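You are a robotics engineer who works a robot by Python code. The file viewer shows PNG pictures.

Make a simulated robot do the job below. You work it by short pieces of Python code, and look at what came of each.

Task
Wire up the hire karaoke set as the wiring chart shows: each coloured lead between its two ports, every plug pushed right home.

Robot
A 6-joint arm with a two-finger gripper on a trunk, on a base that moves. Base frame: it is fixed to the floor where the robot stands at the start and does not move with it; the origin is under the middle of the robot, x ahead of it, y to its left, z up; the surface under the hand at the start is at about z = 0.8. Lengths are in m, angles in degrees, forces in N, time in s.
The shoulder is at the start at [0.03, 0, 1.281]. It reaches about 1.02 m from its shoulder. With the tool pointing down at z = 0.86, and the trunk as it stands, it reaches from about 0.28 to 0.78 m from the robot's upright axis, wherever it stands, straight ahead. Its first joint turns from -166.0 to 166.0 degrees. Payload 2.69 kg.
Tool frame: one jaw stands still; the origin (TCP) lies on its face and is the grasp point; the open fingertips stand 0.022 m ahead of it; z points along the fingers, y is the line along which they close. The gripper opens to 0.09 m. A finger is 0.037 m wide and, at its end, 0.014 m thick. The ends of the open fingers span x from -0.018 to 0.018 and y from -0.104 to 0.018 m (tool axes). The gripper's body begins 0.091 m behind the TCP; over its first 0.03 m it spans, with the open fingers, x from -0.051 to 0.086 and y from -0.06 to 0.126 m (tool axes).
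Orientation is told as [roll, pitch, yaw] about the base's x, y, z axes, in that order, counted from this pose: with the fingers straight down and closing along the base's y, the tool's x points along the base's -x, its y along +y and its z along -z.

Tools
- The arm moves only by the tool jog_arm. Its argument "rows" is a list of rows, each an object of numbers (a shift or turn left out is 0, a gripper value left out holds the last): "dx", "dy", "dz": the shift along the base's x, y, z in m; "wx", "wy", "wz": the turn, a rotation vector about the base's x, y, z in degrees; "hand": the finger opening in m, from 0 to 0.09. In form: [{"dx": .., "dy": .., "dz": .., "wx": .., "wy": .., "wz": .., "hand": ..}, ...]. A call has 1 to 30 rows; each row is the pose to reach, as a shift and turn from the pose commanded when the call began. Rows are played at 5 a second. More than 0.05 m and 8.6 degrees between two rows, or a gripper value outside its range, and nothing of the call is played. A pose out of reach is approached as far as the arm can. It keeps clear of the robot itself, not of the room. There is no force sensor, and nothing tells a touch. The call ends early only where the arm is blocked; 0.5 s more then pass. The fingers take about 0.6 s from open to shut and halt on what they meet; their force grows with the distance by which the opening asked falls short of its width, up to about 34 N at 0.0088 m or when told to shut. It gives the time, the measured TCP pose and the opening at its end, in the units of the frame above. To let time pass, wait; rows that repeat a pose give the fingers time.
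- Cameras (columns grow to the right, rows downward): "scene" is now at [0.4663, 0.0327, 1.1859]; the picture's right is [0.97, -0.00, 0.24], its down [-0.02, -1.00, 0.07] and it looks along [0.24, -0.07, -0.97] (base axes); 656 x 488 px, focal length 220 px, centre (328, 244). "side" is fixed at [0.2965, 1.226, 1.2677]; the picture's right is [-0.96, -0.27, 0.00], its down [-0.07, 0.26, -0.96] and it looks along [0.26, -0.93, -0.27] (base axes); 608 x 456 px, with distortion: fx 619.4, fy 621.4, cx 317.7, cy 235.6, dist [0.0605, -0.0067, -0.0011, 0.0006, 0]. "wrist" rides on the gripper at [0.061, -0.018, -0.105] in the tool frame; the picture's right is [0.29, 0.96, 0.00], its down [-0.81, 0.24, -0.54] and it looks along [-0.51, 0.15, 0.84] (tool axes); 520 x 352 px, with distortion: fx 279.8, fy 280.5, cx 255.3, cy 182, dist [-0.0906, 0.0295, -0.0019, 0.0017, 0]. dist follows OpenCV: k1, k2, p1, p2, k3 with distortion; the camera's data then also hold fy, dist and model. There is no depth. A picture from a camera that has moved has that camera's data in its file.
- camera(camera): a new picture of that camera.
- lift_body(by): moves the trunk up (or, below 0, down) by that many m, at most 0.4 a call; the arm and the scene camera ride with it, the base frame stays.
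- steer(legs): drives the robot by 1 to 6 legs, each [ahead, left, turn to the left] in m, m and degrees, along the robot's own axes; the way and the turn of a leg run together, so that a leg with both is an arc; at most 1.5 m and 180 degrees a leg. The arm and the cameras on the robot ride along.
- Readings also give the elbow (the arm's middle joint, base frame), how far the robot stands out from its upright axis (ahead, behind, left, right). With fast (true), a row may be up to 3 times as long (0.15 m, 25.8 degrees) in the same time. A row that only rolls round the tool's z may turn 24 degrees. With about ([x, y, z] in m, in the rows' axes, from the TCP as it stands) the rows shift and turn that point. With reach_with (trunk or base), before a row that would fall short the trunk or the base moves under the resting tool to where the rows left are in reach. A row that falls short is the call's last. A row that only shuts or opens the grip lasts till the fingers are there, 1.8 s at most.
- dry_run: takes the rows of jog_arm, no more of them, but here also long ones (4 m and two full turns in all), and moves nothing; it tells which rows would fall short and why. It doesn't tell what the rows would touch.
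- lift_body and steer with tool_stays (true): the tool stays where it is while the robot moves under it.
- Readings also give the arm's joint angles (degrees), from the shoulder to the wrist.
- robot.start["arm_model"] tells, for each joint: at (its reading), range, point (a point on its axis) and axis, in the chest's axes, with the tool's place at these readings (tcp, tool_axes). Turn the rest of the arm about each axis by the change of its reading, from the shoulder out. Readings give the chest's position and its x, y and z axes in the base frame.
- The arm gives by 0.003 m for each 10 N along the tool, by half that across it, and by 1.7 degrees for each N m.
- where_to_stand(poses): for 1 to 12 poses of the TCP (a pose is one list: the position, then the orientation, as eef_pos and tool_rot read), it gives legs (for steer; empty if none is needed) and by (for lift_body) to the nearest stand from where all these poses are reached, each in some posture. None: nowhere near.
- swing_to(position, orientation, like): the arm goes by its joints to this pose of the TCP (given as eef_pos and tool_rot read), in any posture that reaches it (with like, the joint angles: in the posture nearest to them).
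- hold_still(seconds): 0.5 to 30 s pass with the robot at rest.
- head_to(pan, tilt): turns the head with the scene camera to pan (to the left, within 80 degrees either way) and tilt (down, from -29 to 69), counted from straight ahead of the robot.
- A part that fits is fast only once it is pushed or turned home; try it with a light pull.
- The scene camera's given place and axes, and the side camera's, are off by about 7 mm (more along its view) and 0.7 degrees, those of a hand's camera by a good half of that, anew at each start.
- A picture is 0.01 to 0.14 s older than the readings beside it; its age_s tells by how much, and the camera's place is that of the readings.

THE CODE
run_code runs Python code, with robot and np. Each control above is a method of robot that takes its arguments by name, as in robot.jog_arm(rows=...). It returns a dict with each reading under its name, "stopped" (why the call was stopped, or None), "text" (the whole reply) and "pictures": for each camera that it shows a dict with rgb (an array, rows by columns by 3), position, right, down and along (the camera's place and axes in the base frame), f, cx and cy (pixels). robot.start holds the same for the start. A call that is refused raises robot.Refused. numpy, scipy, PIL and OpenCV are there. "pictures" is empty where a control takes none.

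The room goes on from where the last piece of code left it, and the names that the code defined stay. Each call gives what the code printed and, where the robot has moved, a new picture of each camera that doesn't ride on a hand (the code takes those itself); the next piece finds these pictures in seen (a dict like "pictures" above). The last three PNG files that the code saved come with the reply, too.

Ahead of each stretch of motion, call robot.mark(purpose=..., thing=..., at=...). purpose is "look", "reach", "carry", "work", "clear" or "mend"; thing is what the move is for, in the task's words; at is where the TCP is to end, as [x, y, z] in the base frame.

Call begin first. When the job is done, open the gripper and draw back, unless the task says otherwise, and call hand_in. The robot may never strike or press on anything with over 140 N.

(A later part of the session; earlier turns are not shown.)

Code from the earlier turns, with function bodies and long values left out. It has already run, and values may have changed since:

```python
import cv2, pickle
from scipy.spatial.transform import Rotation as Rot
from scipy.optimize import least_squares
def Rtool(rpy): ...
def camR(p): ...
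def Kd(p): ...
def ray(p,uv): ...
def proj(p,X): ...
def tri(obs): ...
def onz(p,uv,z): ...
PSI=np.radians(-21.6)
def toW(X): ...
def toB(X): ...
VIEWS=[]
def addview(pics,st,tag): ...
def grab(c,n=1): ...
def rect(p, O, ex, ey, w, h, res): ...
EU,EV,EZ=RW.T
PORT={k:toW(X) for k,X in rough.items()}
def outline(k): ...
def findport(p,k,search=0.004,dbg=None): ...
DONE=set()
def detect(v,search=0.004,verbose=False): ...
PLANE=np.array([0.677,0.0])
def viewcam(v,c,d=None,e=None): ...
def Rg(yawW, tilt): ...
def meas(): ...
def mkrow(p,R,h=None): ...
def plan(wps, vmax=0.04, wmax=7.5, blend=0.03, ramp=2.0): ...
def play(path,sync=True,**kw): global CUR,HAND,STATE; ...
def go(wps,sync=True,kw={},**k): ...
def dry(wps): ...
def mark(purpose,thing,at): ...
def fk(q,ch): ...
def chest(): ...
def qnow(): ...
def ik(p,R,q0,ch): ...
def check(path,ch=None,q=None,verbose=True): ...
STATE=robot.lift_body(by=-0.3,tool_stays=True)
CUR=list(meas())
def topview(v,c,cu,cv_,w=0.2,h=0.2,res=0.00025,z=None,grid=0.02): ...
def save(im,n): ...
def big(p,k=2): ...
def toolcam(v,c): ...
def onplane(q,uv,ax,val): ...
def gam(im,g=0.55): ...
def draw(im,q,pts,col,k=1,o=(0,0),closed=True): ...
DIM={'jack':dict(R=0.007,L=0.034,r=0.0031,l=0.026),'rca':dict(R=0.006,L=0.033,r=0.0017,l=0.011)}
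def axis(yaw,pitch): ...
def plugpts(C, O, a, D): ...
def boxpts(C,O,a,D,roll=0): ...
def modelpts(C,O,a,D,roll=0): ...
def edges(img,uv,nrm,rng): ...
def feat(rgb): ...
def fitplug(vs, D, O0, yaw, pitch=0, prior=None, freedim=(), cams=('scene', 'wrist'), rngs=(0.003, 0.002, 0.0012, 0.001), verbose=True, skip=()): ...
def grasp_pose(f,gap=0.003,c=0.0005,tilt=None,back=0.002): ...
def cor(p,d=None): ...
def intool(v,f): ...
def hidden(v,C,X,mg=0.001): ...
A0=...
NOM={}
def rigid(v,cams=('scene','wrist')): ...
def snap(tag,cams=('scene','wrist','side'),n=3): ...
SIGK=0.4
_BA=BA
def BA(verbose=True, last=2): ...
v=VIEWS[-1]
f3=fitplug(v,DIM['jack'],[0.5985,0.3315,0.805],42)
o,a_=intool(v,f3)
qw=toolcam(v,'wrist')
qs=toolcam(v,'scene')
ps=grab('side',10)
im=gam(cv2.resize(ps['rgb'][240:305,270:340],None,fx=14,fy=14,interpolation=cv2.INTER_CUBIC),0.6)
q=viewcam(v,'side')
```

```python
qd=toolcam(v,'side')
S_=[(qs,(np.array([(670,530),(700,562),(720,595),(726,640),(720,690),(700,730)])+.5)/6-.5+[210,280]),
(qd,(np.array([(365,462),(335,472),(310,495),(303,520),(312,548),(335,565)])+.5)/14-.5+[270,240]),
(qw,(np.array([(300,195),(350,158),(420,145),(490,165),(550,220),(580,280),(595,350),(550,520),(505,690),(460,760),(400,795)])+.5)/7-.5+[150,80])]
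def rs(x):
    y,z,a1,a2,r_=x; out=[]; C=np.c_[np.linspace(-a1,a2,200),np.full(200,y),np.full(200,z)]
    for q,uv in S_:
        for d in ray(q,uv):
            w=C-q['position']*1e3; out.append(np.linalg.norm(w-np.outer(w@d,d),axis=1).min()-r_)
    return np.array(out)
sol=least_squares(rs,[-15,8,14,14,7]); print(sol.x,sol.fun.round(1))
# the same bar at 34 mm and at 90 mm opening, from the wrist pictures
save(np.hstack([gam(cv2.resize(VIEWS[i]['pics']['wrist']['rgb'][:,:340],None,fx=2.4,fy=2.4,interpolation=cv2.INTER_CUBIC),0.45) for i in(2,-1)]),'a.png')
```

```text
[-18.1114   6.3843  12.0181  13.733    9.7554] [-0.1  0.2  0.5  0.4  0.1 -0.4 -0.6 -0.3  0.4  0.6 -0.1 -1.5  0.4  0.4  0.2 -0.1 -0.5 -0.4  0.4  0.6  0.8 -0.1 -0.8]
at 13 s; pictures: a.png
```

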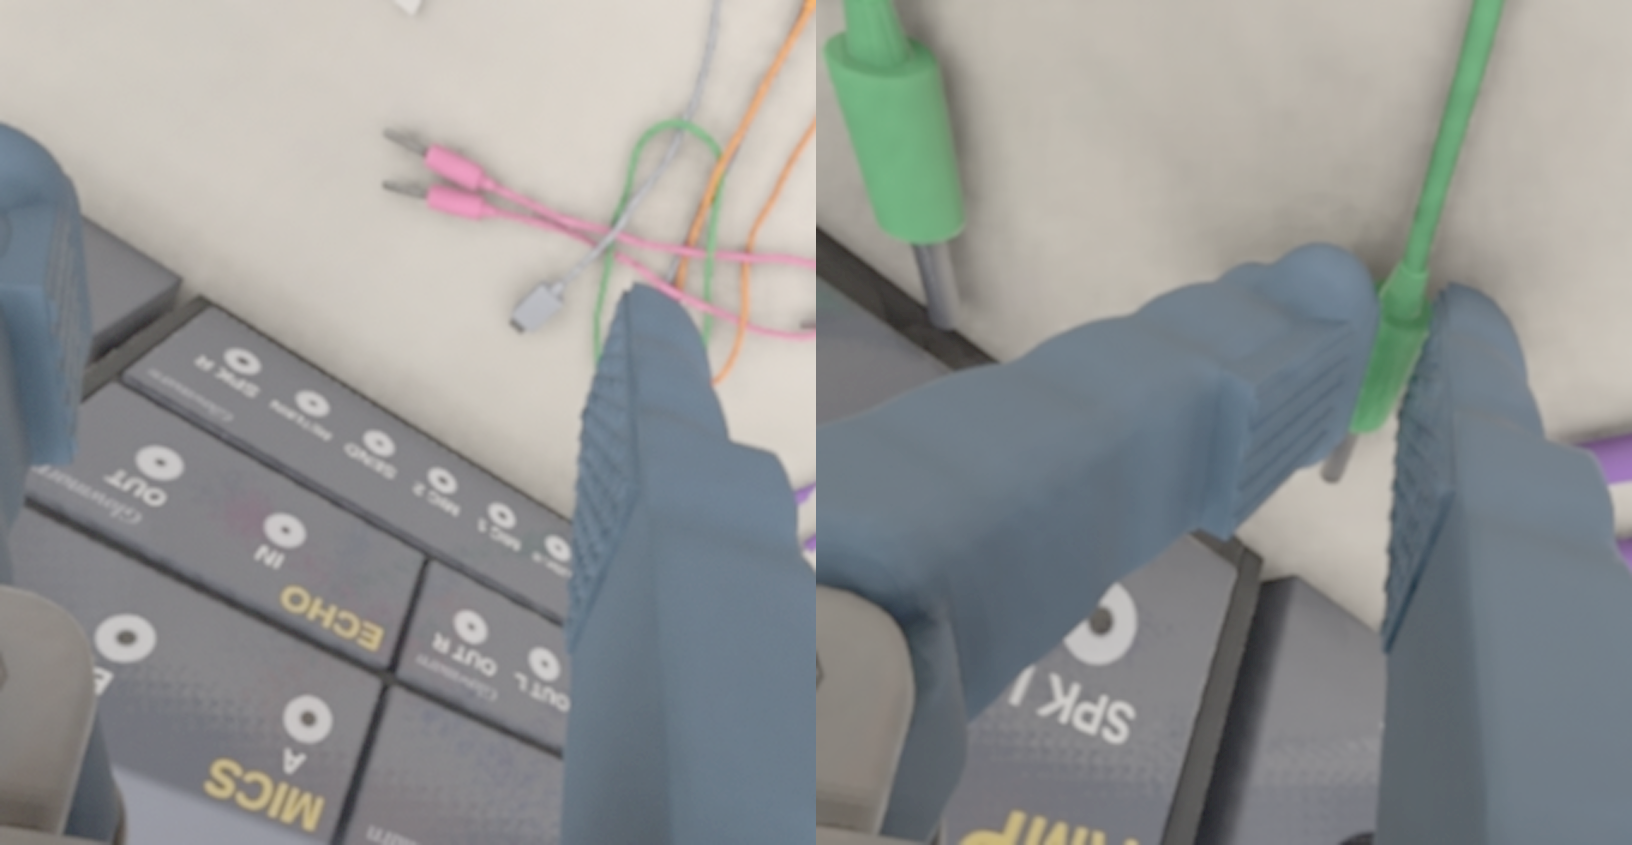

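```python
ZT=0.7978; YF=0.002
def Rg(yawW,tilt,roll=0,pitch=0):
    a=np.radians(yawW)+PSI; d=np.array([np.cos(a),np.sin(a),0]); t=np.radians(tilt)
    z=d*np.sin(t)-EZ*np.cos(t); x=-(d*np.cos(t)+EZ*np.sin(t))
    return Rot.from_rotvec(d*np.radians(roll)).as_matrix()@np.stack([x,np.cross(z,x),z],1)
def grasp_pose(f,gap=0.0015,c=-0.0003,tilt=20,roll=7,ahead=0.025):
    D=f['D']; hw=D['W']/2 if 'W' in D else D['R']; hh=D['H']/2 if 'W' in D else D['R']
    R=Rg(f['yaw'],tilt,roll); a=axis(f['yaw'],0); O=toB(f['O']).copy(); O[2]=ZT+hh
    # a.(O-p)=ahead ; y.(O-p)=YF-hw-gap ; corner height
    A=np.array([a,R[:,1],EZ]); b=np.array([a@O-ahead,R[:,1]@O-(YF-hw-gap),ZT+c-(R@[0.0167,YF,0.022])[2]])
    return np.linalg.solve(A,b),R
print(Rg(0,20,7)[:,1])
f=dict(f3); f['O']=f3['O']-toW(axis(f3['yaw'],0))*0.0; f['yaw']=43.
gp,gR=grasp_pose(f,gap=0.001); print(toW(gp),toW(CUR[0]),toW(meas()[0]))
CUR=list(meas())
mark("mend","green lead's first plug: deeper grip",gp)
HAND=0.0089
path=[(CUR[0],CUR[1],0.018)]*2+[(p_,R_,0.018) for p_,R_,h_ in plan([(gp,gR)],vmax=0.01,wmax=3)]+[(gp,gR,0.018)]
play(path,sync=False)
v=snap('g1down2'); f4=fitplug(v,DIM['jack'],f3['O'],f3['yaw']); o,a_=intool(v,f4); print(o,a_, 'rear',o-a_*0.0315)
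def wz(v): return cv2.resize(gam(v['pics']['wrist']['rgb'][70:250,150:330],0.6),(560,560),interpolation=cv2.INTER_CUBIC)
save(np.hstack([f4['im'],wz(v)]),'a.png')
print('corner z',(v['pos']+v['R']@[0.0167,YF,0.022])[2])
```

```text
[0.3654 0.9228 0.1219]
[0.5766 0.3177 0.8234] [0.5747 0.3184 0.8264] [0.5748 0.3183 0.8264]
t 15.0 W [0.576  0.3152 0.8258] err mm [-0.6 -2.5  2.4] deg [-0.2 -0.4  0.3] width 0.018 j [-2.9, 35.1, 0.0, 101.0, 25.9, 29.1, -38.7]
plug [598.23 330.88 805.21  44.69   0.22   0.  ] sd [0.09 0.08 0.09 0.11 0.26 0.01] n [24, 55] inl 65 / 79
[-0.0177 -0.0065  0.028 ] [-0.9393  0.025   0.3423] rear [ 0.0119 -0.0073  0.0172]
corner z 0.8000174866741756
at 15 s; pictures: scene, side, a.png
```

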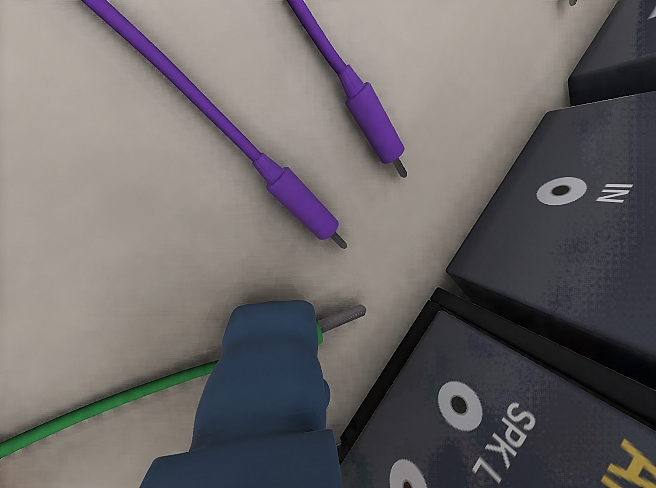

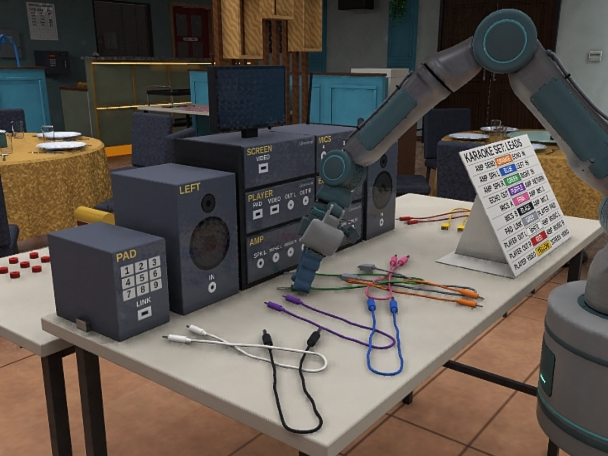

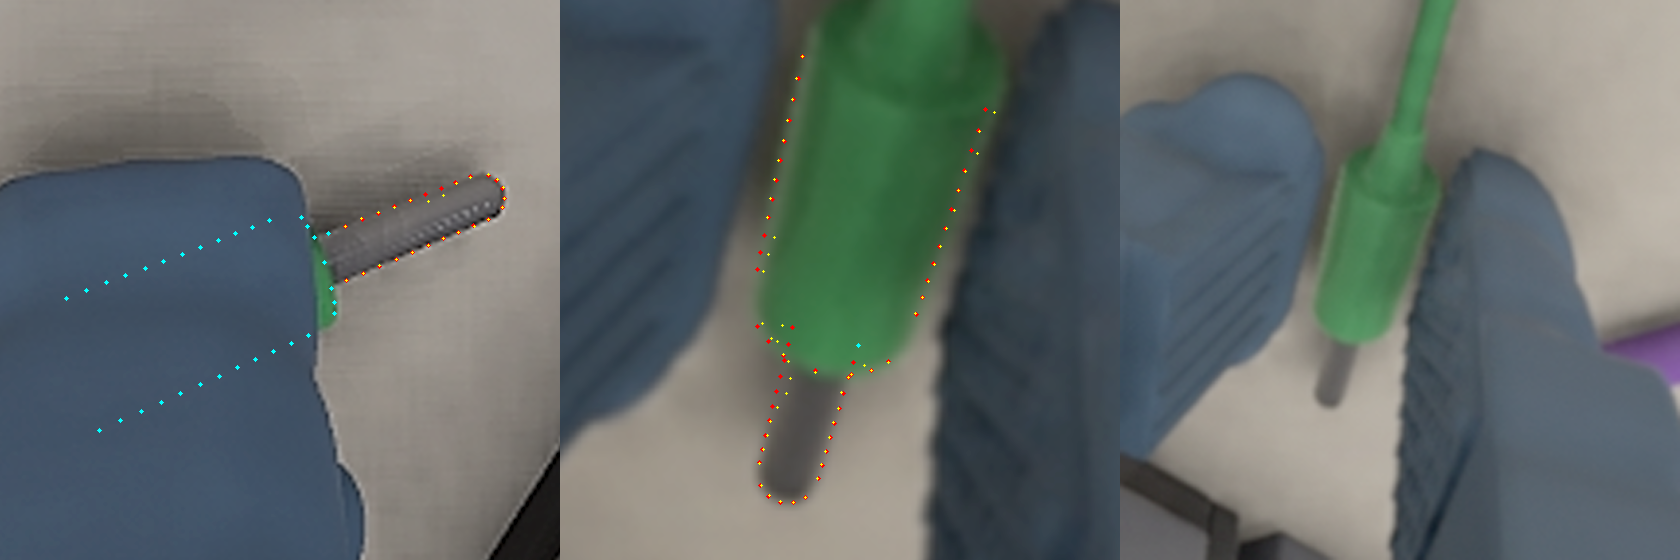

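```python
KZ=0.0243
play([(CUR[0],CUR[1],0.0)]*2,sync=False)
v=snap('g1closed2'); f5=fitplug(v,DIM['jack'],f4['O'],f4['yaw']); o,a_=intool(v,f5); print(o,a_, 'rear',o-a_*0.0315)
im1=np.hstack([f5['im'],wz(v)])
mark("carry","green lead's first plug to RIGHT IN",toB([0.65,-0.137,0.856]))
go([(CUR[0]+EZ*0.035-EU*0.01,CUR[1])],vmax=0.015)
def held(v,o,a_,D,**k):
    A=toW(v['R']@a_); f=fitplug(v,D,toW(v['pos']+v['R']@o),np.degrees(np.arctan2(A[1],A[0])),np.degrees(np.arcsin(A[2])),**k)
    o,a_=intool(v,f); print(' in tool',(o*1e3).round(1),'tilt %.1f yaw %.1f'%(np.degrees(np.arctan2(a_[2],-a_[0])),np.degrees(np.arcsin(a_[1]))),'tip',((o+a_*D['l'])*1e3).round(1),'rear',((o-a_*D['L'])*1e3).round(1)); return f,o,a_
v=snap('g1lift'); f6,o,a_=held(v,o,a_,DIM['jack'])
save(np.vstack([im1,np.hstack([f6['im'],wz(v)])]),'a.png')
```

```text
t 15.8 W [0.5761 0.3151 0.8258] err mm [-0.5 -2.6  2.4] deg [-0.2 -0.1  0.3] width 0.01 j [-2.8, 35.1, 0.0, 100.9, 26.2, 29.2, -39.0]
plug [597.77 330.99 805.94  41.35   0.     0.  ] sd [0.1  0.09 0.09 0.22 0.26 0.01] n [24, 32] inl 43 / 56
[-0.0179 -0.006   0.0271] [-0.9406 -0.033   0.338 ] rear [ 0.0117 -0.0049  0.0165]
t 17.2 W [0.5661 0.3169 0.8575] err mm [-0.5 -0.8 -0.9] deg [-0.1 -0.1  0.3] width 0.01 j [-3.3, 31.3, 0.0, 101.8, 23.9, 31.8, -36.0]
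plug [587.78 332.01 838.02  41.31  -0.03   0.  ] sd [0.11 0.09 0.09 0.22 0.27 0.01] n [25, 32] inl 47 / 57
 in tool [-17.9  -6.   27. ] tilt 19.8 yaw -2.0 tip [-46.1  -7.   37.1] rear [11.8 -4.9 16.3]
at 17 s; pictures: scene, side, a.png
```

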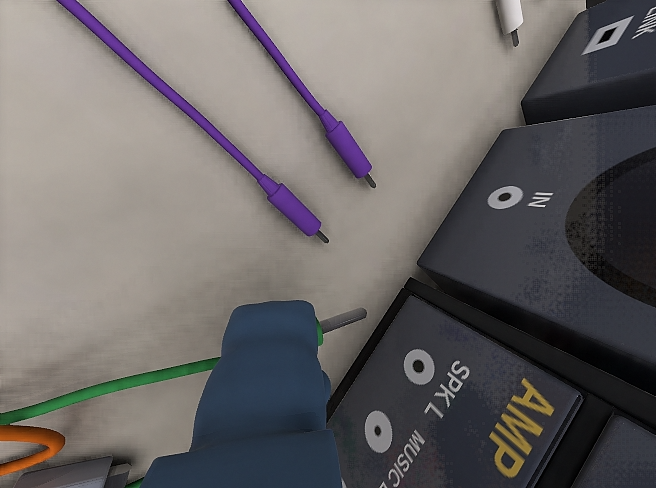

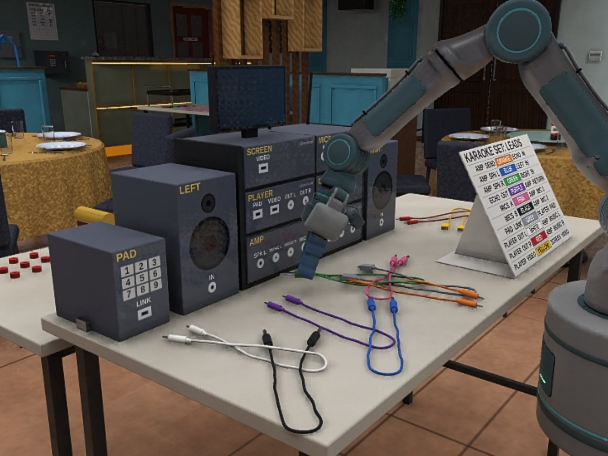

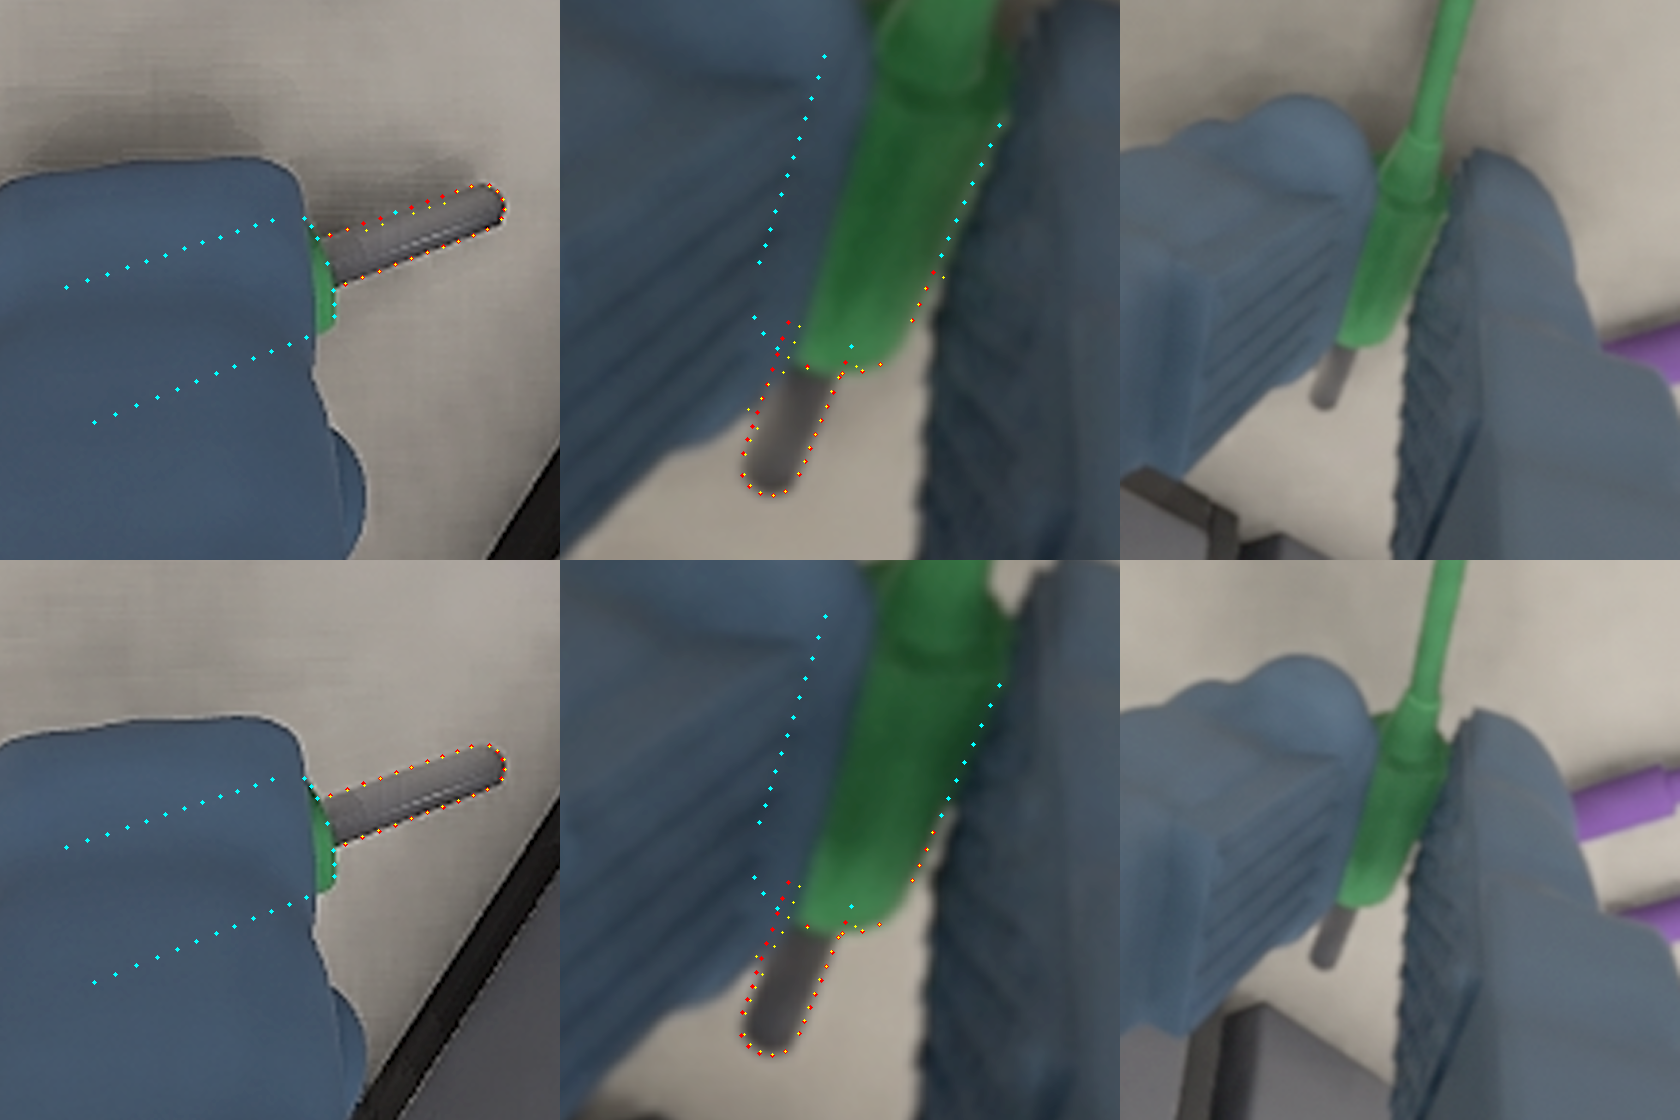

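```python
for vv in VIEWS[-3:]: detect(vv,0.003)
BA()
for k in PORT: print(k,PORT[k],end='; ')
q=viewcam(VIEWS[2],'side'); 
for uv in [(459,152),(515.4,276.9)]:
    d=toW(ray(q,uv)[0]); C=toW(q['position']); print('chart',C+d*(-0.034-C[1])/d[1])
def normal(): 
    n=np.array([1,-PLANE[1],0.]); return toB(n/np.linalg.norm(n))
def ins_pose(k,o,a_,depth,roll=0,off=(0,0)):
    # pose that puts the plug's shoulder 'depth' in front of port k, axis along the panel's normal
    n=normal(); yt=np.array([0,1.,0]); yt=yt-(yt@a_)*a_; yt/=np.linalg.norm(yt)
    lw=Rot.from_rotvec(n*np.radians(roll)).apply(np.cross(EZ,n))
    R=np.stack([n,lw,np.cross(n,lw)],1)@np.stack([a_,yt,np.cross(a_,yt)],1).T
    return toB(PORT[k])+EV*off[0]+EZ*off[1]-n*depth-R@o,R
D=DIM['jack']; pp,pR=ins_pose('RIN',o,a_,D['l']+0.014)
print(toW(pp))
wps=[(toB([0.555,0.29,0.905]),Rg(30,20,4)),(toB([0.56,0.1,0.915]),Rg(10,20,0)),(toB([0.57,-0.10,0.895]),pR),(pp-EU*0.015,pR),(pp,pR)]
path=plan(wps,vmax=0.03); ok,_=check(path)
if ok:
    play(path+[path[-1]])
    v=snap('g1port'); detect(v,0.005,True); BA(); f,o,a_=held(v,o,a_,D)
    save(np.hstack([f['im'],wz(v)]),'a.png'); print('RIN',PORT['RIN'],'tip',toW(toB(f['O'])+axis(f['yaw'],f['pitch'])*D['l']))
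```

```text
scene mm [-3.  -7.5  6.8] +- [1.  0.5 0.7] deg [-0.58  0.11 -0.15] intr [ 0.05 -0.56 -0.45  0.01 -0.  ]
wrist mm [4.2 2.9 2.7] +- [0.7 0.8 0.9] deg [ 0.18  0.22 -0.25] intr [ 0.28 -0.67 -0.86  0.07 -0.08]
plane [ 0.6766 -0.0067] MIC1 [0.6764 0.1889 0.8455] +- [0.96 0.64 0.62]
  g1closed2 wrist 1 rms 0.67 e [0.19 0.17 0.11] [ 0.02 -0.01  0.03]
  g1lift scene 4 rms 0.80 e [-0.01 -0.22  0.04] [ 0.03 -0.01  0.  ]
SPKL [0.6754 0.3389 0.8456]; MUSL [0.6758 0.2889 0.8455]; MUSR [0.676  0.2388 0.8457]; MIC1 [0.6764 0.1889 0.8455]; MIC2 [0.6767 0.139  0.8455]; SEND [0.6772 0.0891 0.8454]; RET [0.6775 0.0392 0.8455]; SPKR [ 0.6777 -0.0106  0.8455]; PPAD [0.6755 0.3437 0.9535]; PVID [0.6758 0.2908 0.9535]; OUTL [0.6762 0.2369 0.9535]; OUTR [0.6764 0.1839 0.9536]; EIN [0.6774 0.0665 0.9534]; EOUT [ 0.6778 -0.0034  0.9534]; SVID [0.6757 0.3237 1.0464]; MA [0.6771 0.1166 1.0464]; LIN [0.6746 0.4787 0.8335]; RIN [ 0.6788 -0.151   0.8333]; LINK [0.6736 0.6388 0.8334]; MB [0.6776 0.0346 1.0465]; chart [ 0.4126 -0.034   1.0615]
chart [ 0.2602 -0.034   0.8019]
[ 0.6086 -0.1464  0.8527]
OK rows 20 err 0.0000 min [ -4.  17. 102.   2.  26. -36.] max [ 39.  31. 116.  24.  32.  -2.] step [ 3.  3.  3.  6.  1. 10.]
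t 22.2 W [ 0.6082 -0.1461  0.8541] err mm [-0.4  0.3  1.4] deg [-0.3  0.1 -0. ] width 0.01 j [39.3, 28.8, 0.0, 106.7, 14.6, 26.3, -32.1]
scene RIN [-0.1 -0.3] fr 1.00 off -0.47 rms 0.09 [1.79 1.  ]
wrist SEND [ 3.  -0.5] fr 1.00 off -0.25 rms 0.12 [1.42 0.67]
wrist RET [ 2.4 -0.4] fr 1.00 off -0.26 rms 0.09 [1.42 0.78]
wrist SPKR [ 1.9 -0.5] fr 1.00 off -0.25 rms 0.08 [1.45 0.92]
wrist RIN [ 0.4 -0.6] fr 0.88 off -0.25 rms 0.12 [1.5  1.28]
side SPKL [0. 0.] fr 1.00 off -0.19 rms 0.10 [0.47 0.31]
side MUSL [-0.1 -0. ] fr 1.00 off -0.20 rms 0.08 [0.46 0.29]
side MUSR [0. 0.] fr 1.00 off -0.19 rms 0.07 [0.45 0.27]
side MIC1 [-0. -0.] fr 1.00 off -0.15 rms 0.07 [0.43 0.26]
side MIC2 [-0. -0.] fr 1.00 off -0.11 rms 0.10 [0.42 0.25]
side SEND [ 0.  -0.1] fr 1.00 off -0.17 rms 0.08 [0.41 0.23]
side RET [ 0.1 -0. ] fr 1.00 off -0.16 rms 0.09 [0.4  0.22]
side SPKR [-0.  0.] fr 1.00 off -0.15 rms 0.11 [0.39 0.21]
side PPAD [-0.1 -0.1] fr 0.96 off -0.11 rms 0.10 [0.49 0.32]
side PVID [-0.1 -0.1] fr 1.00 off -0.11 rms 0.09 [0.47 0.3 ]
side OUTL [ 0. -0.] fr 1.00 off -0.21 rms 0.07 [0.46 0.28]
side OUTR [0.1 0. ] fr 1.00 off -0.22 rms 0.07 [0.44 0.27]
side EIN [0. 0.] fr 1.00 off -0.14 rms 0.05 [0.42 0.24]
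side EOUT [-0.1  0.1] fr 1.00 off -0.23 rms 0.07 [0.4  0.22]
side SVID [0. 0.] fr 1.00 off -0.15 rms 0.06 [0.49 0.33]
side MA [-0.1 -0.1] fr 1.00 off -0.20 rms 0.07 [0.44 0.26]
side LIN [0. 0.] fr 0.98 off -0.32 rms 0.10 [0.52 0.36]
side RIN [-0.2 -0. ] fr 0.73 off -0.12 rms 0.06 [0.37 0.19]
side LINK [0. 0.] fr 1.00 off -0.19 rms 0.11 [0.59 0.44]
side MB [0.3 0. ] fr 0.95 off -0.21 rms 0.12 [0.42 0.24]
scene mm [-3.3 -7.5  7. ] +- [0.5 0.3 0.6] deg [-0.61  0.17 -0.17] intr [ 0.08 -0.34 -0.44  0.02 -0.01]
wrist mm [4.6 2.4 2.1] +- [0.5 0.4 0.7] deg [ 0.08  0.34 -0.3 ] intr [ 0.28  0.19 -0.4   0.05 -0.03]
plane [ 0.6767 -0.0074] MIC1 [0.6764 0.1886 0.8452] +- [0.62 0.33 0.36]
  g1port scene 1 rms 0.62 e [-0.15  0.14  0.01] [-0.01  0.    0.02]
  g1port wrist 4 rms 0.55 e [-0.15  0.14  0.01] [-0.01  0.    0.02]
plug [ 633.47 -151.29  834.83    0.51   -0.44    0.  ] sd [0.18 0.07 0.11 0.27 0.31 0.01] n [22, 29] inl 45 / 51
 in tool [-17.1  -5.9  26.8] tilt 20.3 yaw -1.7 tip [-45.3  -6.8  37.1] rear [12.4 -5.  15.9]
RIN [ 0.6788 -0.1513  0.8332] tip [ 0.6635 -0.151   0.8346]
at 23 s; pictures: scene, side, a.png
```

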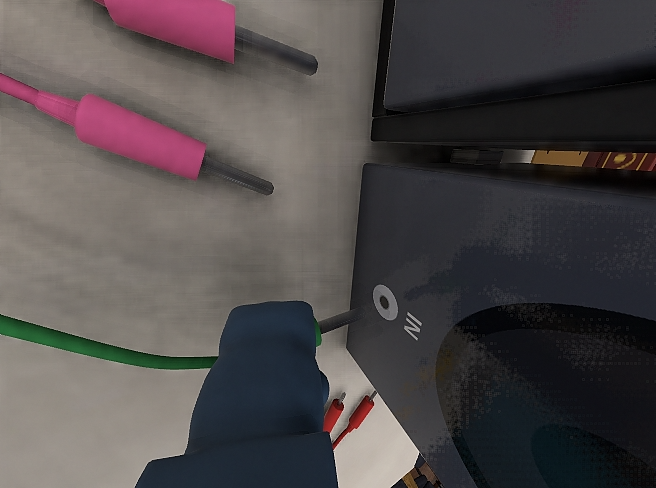

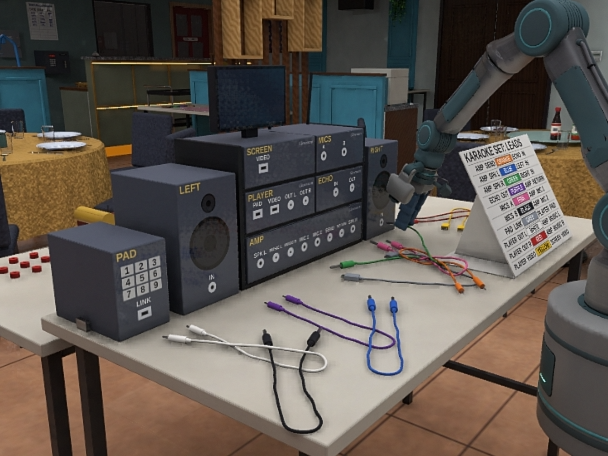

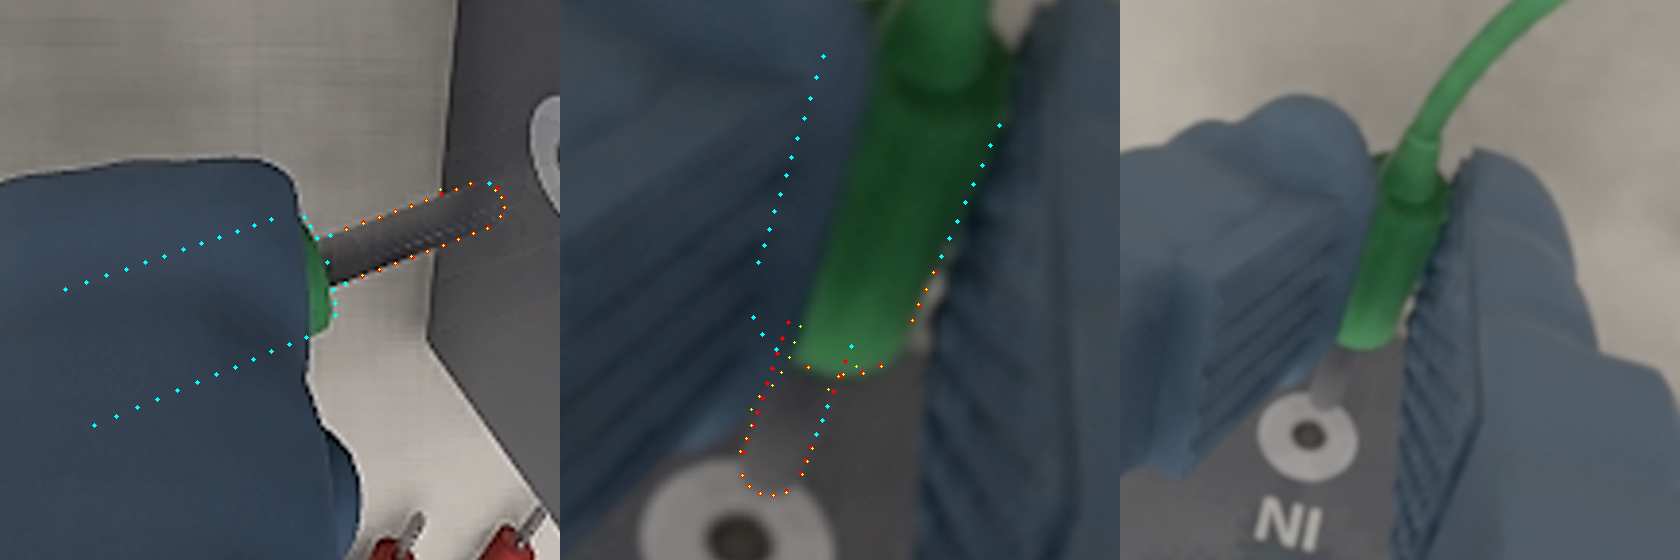

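```python
def tipnow(v,o,a_,D):
    e=v.get('e',np.zeros(6)); R=Rot.from_rotvec(e[3:]).as_matrix()@v['R']; p=v['pos']+e[:3]
    return toW(p+R@(o+a_*D['l'])),toW(R@a_)
def sync_view(v):
    global CUR
    e=v.get('e',np.zeros(6)); CUR=[v['pos']+e[:3],Rot.from_rotvec(e[3:]).as_matrix()@v['R']]
def report(v,k,o,a_,D):
    t,A=tipnow(v,o,a_,D); d=(t-PORT[k])*1e3; print('  tip-port mm u %.1f v %.1f z %.1f | shoulder gap %.1f | yaw %.1f pitch %.1f'%(*d,D['l']*1e3-d[0],np.degrees(np.arctan2(A[1],A[0])+PLANE[1]),np.degrees(np.arcsin(A[2])))); return d
def sz(v): return cv2.resize(gam(v['pics']['scene']['rgb'][240:400,270:430],0.6),(560,560),interpolation=cv2.INTER_CUBIC)
o=np.array([-17.7,-5.95,26.9])*1e-3; a_=np.array([-46.0,-6.95,37.1])*1e-3-o; a_/=np.linalg.norm(a_)
f,o,a_=held(VIEWS[-2],o,a_,D)
report(v,'RIN',o,a_,D); sync_view(v)
mark("work","green lead's first plug into RIGHT IN",ins_pose('RIN',o,a_,0)[0])
pp,pR=ins_pose('RIN',o,a_,D['l']+0.002)
path=plan([(pp,pR)],vmax=0.008); play(path+[path[-1]])
v=snap('g1mouth'); detect(v,0.002); BA(False); report(v,'RIN',o,a_,D); print([k for k in v['obs'] if k[0]!='side'])
save(np.hstack([sz(v),wz(v)]),'a.png')
```

```text
plug [587.63 331.4  837.8   41.22   0.2    0.  ] sd [0.11 0.1  0.1  0.2  0.3  0.01] n [23, 36] inl 45 / 59
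 in tool [-17.3  -6.3  27. ] tilt 19.6 yaw -2.0 tip [-45.6  -7.4  37. ] rear [12.4 -5.2 16.4]
  tip-port mm u -15.2 v -0.3 z 1.7 | shoulder gap 45.2 | yaw -0.2 pitch 0.3
t 23.6 W [ 0.6207 -0.1461  0.8517] err mm [-0.5  0.2 -1.1] deg [ 0.4  0.1 -0.2] width 0.01 j [39.1, 30.5, 0.0, 104.1, 14.9, 27.6, -31.9]
  tip-port mm u -2.3 v -0.4 z -1.3 | shoulder gap 32.3 | yaw -0.3 pitch 0.1
[('scene', 'RIN'), ('wrist', 'SEND'), ('wrist', 'RET'), ('wrist', 'SPKR'), ('wrist', 'RIN')]
at 24 s; pictures: scene, side, a.png
```

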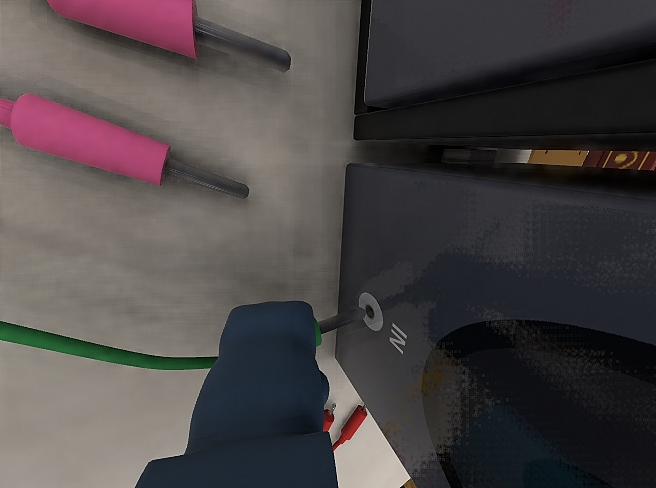

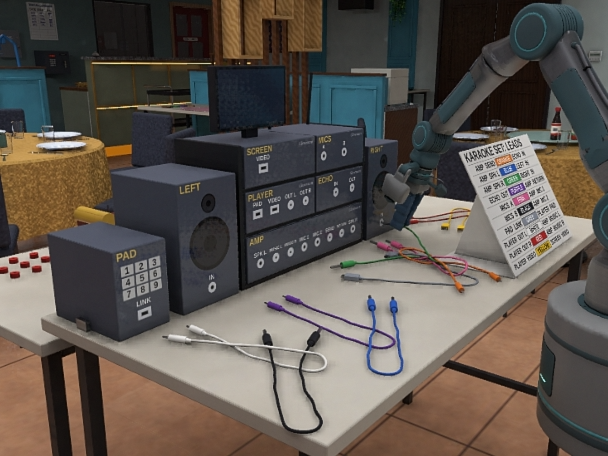

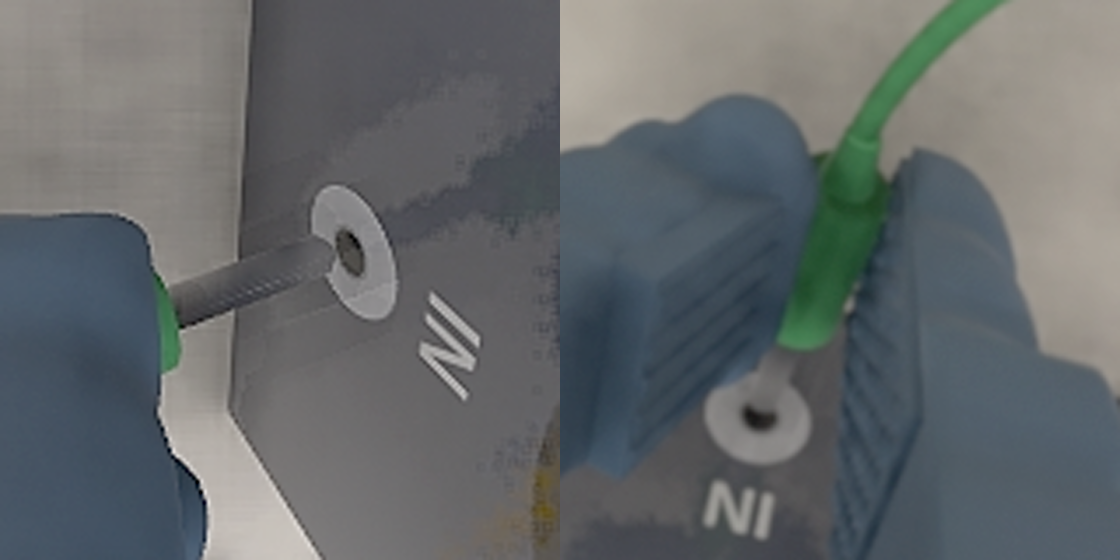

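```python
sync_view(v)
p1,pR=ins_pose('RIN',o,a_,D['l']); p2,_=ins_pose('RIN',o,a_,0.007)
path=[(p1,pR,HAND)]+[(p1+(p2-p1)*t,pR,HAND) for t in(0.15,0.4,0.65,0.88,1,1)]
play(path,sync=False)
v=snap('g1in'); detect(v,0.002); BA(False); report(v,'RIN',o,a_,D); print([k for k in v['obs'] if k[0]!='side'])
def overlay(v,c,o,a_,D,box,col=(255,0,0)):
    q=toolcam(v,c); x0,y0,n=box; k=560/n
    im=cv2.resize(gam(v['pics'][c]['rgb'][y0:y0+n,x0:x0+n],0.6),(560,560),interpolation=cv2.INTER_CUBIC)
    Pp=modelpts(toB(q['position']*0)+v['pos']+v['R']@q['position'],v['pos']+v['R']@o,v['R']@a_,D)[0]
    for p_ in proj(q,(Pp-v['pos'])@v['R']): cv2.circle(im,tuple(np.round((p_-[x0,y0]+.5)*k-.5).astype(int)),1,col,-1)
    return im
def both(v,o,a_,D): return np.hstack([overlay(v,'scene',o,a_,D,(270,260,130)),overlay(v,'wrist',o,a_,D,(165,95,140))])
save(both(v,o,a_,D),'a.png')
```

```text
t 25.8 W [ 0.6431 -0.1469  0.8539] err mm [-3.1 -0.8  1. ] deg [-0.1  0.1 -0.1] width 0.01 j [38.1, 33.0, 0.0, 99.2, 12.2, 29.9, -28.7]
  tip-port mm u 20.3 v 0.2 z 0.5 | shoulder gap 9.7 | yaw -0.1 pitch -0.2
[('wrist', 'RET'), ('wrist', 'SPKR')]
at 26 s; pictures: scene, side, a.png
```

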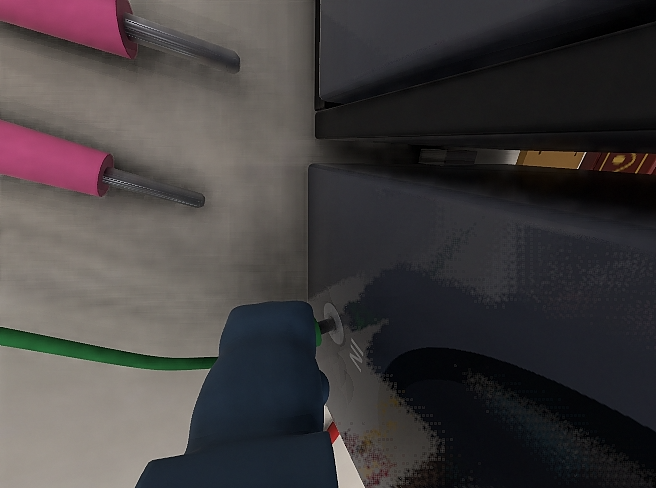

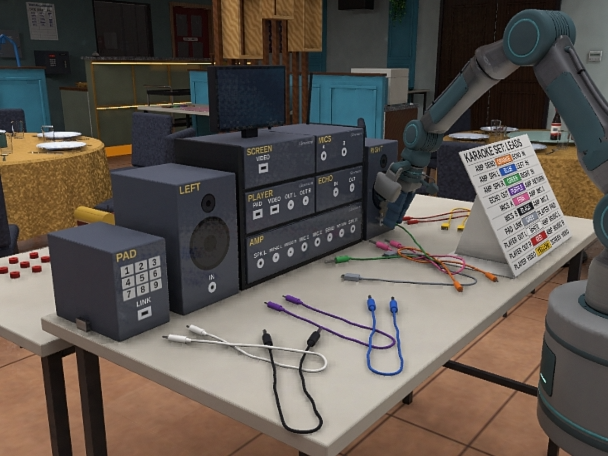

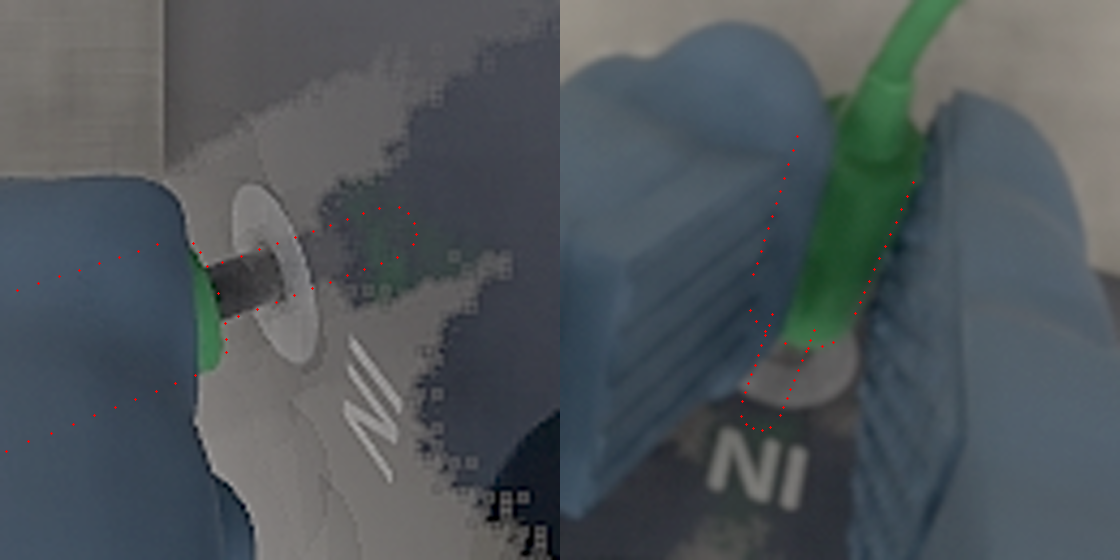

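```python
p3,_=ins_pose('RIN',o,a_,-0.004)
path=[(p2+(p3-p2)*t,pR,HAND) for t in(0.3,0.6,0.85,1,1)]
play(path,sync=False)
v=snap('g1home'); detect(v,0.002); BA(False); report(v,'RIN',o,a_,D); print([k for k in v['obs'] if k[0]!='side'])
save(both(v,o,a_,D),'a.png')
```

```text
t 27.2 W [ 0.6522 -0.1476  0.8534] err mm [-4.9 -1.5  0.5] deg [-0.   0.5  0. ] width 0.01 j [37.9, 34.3, 0.0, 96.8, 11.7, 31.2, -27.9]
  tip-port mm u 30.4 v -0.1 z 0.3 | shoulder gap -0.4 | yaw 0.1 pitch -0.4
[('wrist', 'RET'), ('wrist', 'SPKR')]
at 27 s; pictures: scene, side, a.png
```

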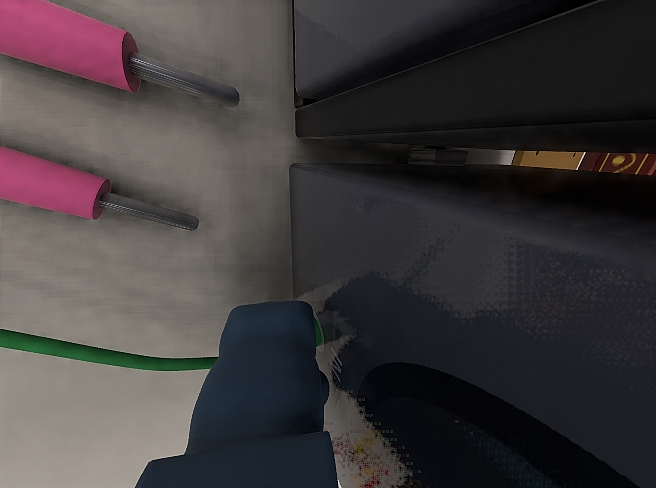

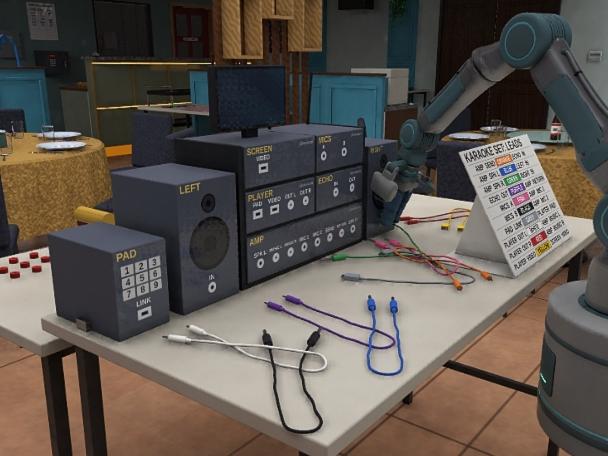

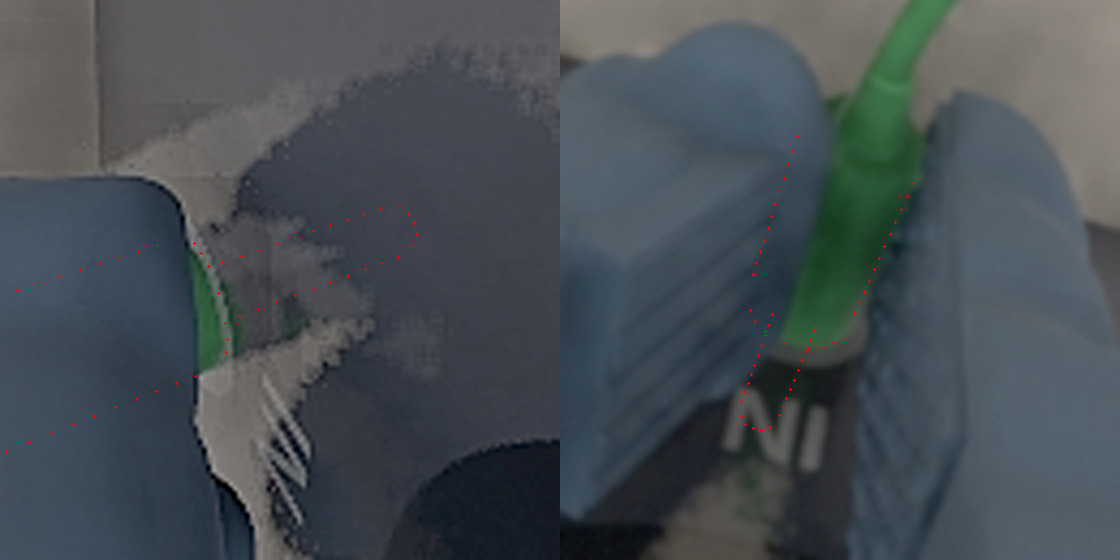

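```python
n=normal()
play([(p3+n*0.002,pR,HAND)]*2,sync=False)
v=snap('g1push'); detect(v,0.002); BA(False); report(v,'RIN',o,a_,D); im1=both(v,o,a_,D)
p4,_=ins_pose('RIN',o,a_,0.002)
play([(p3,pR,HAND),(ins_pose('RIN',o,a_,-0.001)[0],pR,HAND),(p4,pR,HAND),(p4,pR,HAND)],sync=False)
v=snap('g1pull'); detect(v,0.002); BA(False); report(v,'RIN',o,a_,D)
save(np.vstack([im1,both(v,o,a_,D)]),'a.png')
```

```text
t 27.8 W [ 0.6523 -0.1477  0.8534] err mm [-6.9 -1.6  0.5] deg [-0.   0.7  0. ] width 0.01 j [37.9, 34.4, 0.0, 96.6, 11.6, 31.5, -27.8]
  tip-port mm u 30.3 v -0.4 z 0.2 | shoulder gap -0.3 | yaw 0.0 pitch -0.6
t 28.7 W [ 0.652  -0.1475  0.8529] err mm [ 1.  -1.4  0.1] deg [-0.2 -0.2  0.1] width 0.01 j [38.0, 33.7, 0.0, 97.9, 12.2, 30.0, -28.6]
  tip-port mm u 30.4 v -0.3 z 0.4 | shoulder gap -0.4 | yaw 0.1 pitch 0.2
at 29 s; pictures: scene, side, a.png
```

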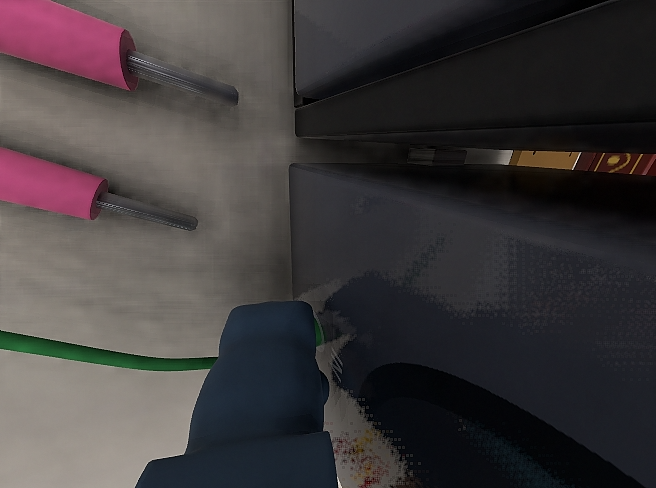

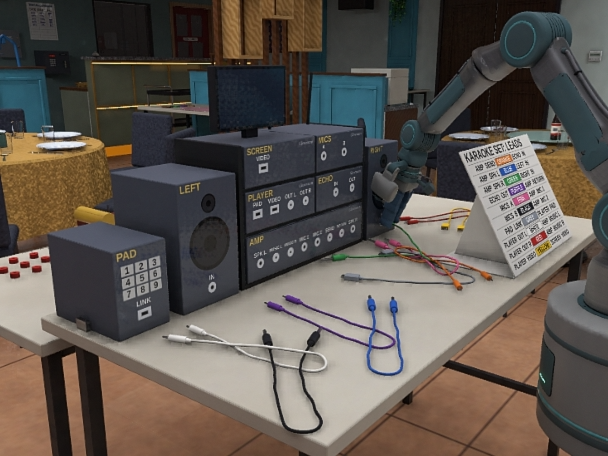

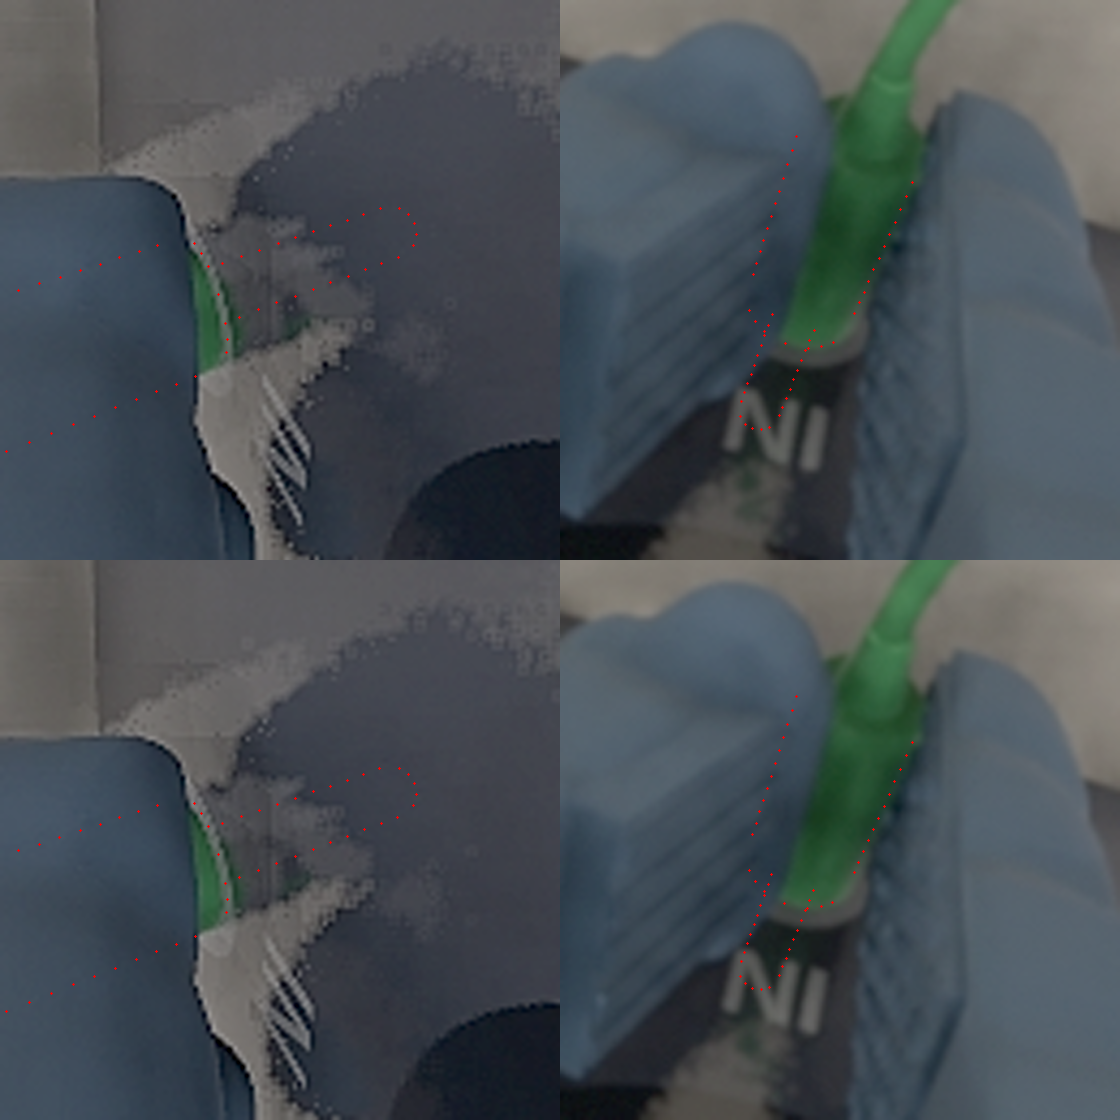

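```python
DONE.add('RIN')
def sidemap(cu=0.47,cv_=0.15,w=0.9,h=0.5,res=0.0006,n=6):
    vv={'pics':{'side':dict(grab('side',n),cam='side')},'pos':np.zeros(3)}
    return topview(vv,'side',cu,cv_,w,h,res,z=ZT+0.005,grid=0.05),vv
im,vv=sidemap(); save(im,'a.png')
save(cv2.resize(vv['pics']['side']['rgb'][205:325,320:520],None,fx=8,fy=8,interpolation=cv2.INTER_CUBIC),'b.png')
```

```text
at 29 s; pictures: a.png, b.png
```

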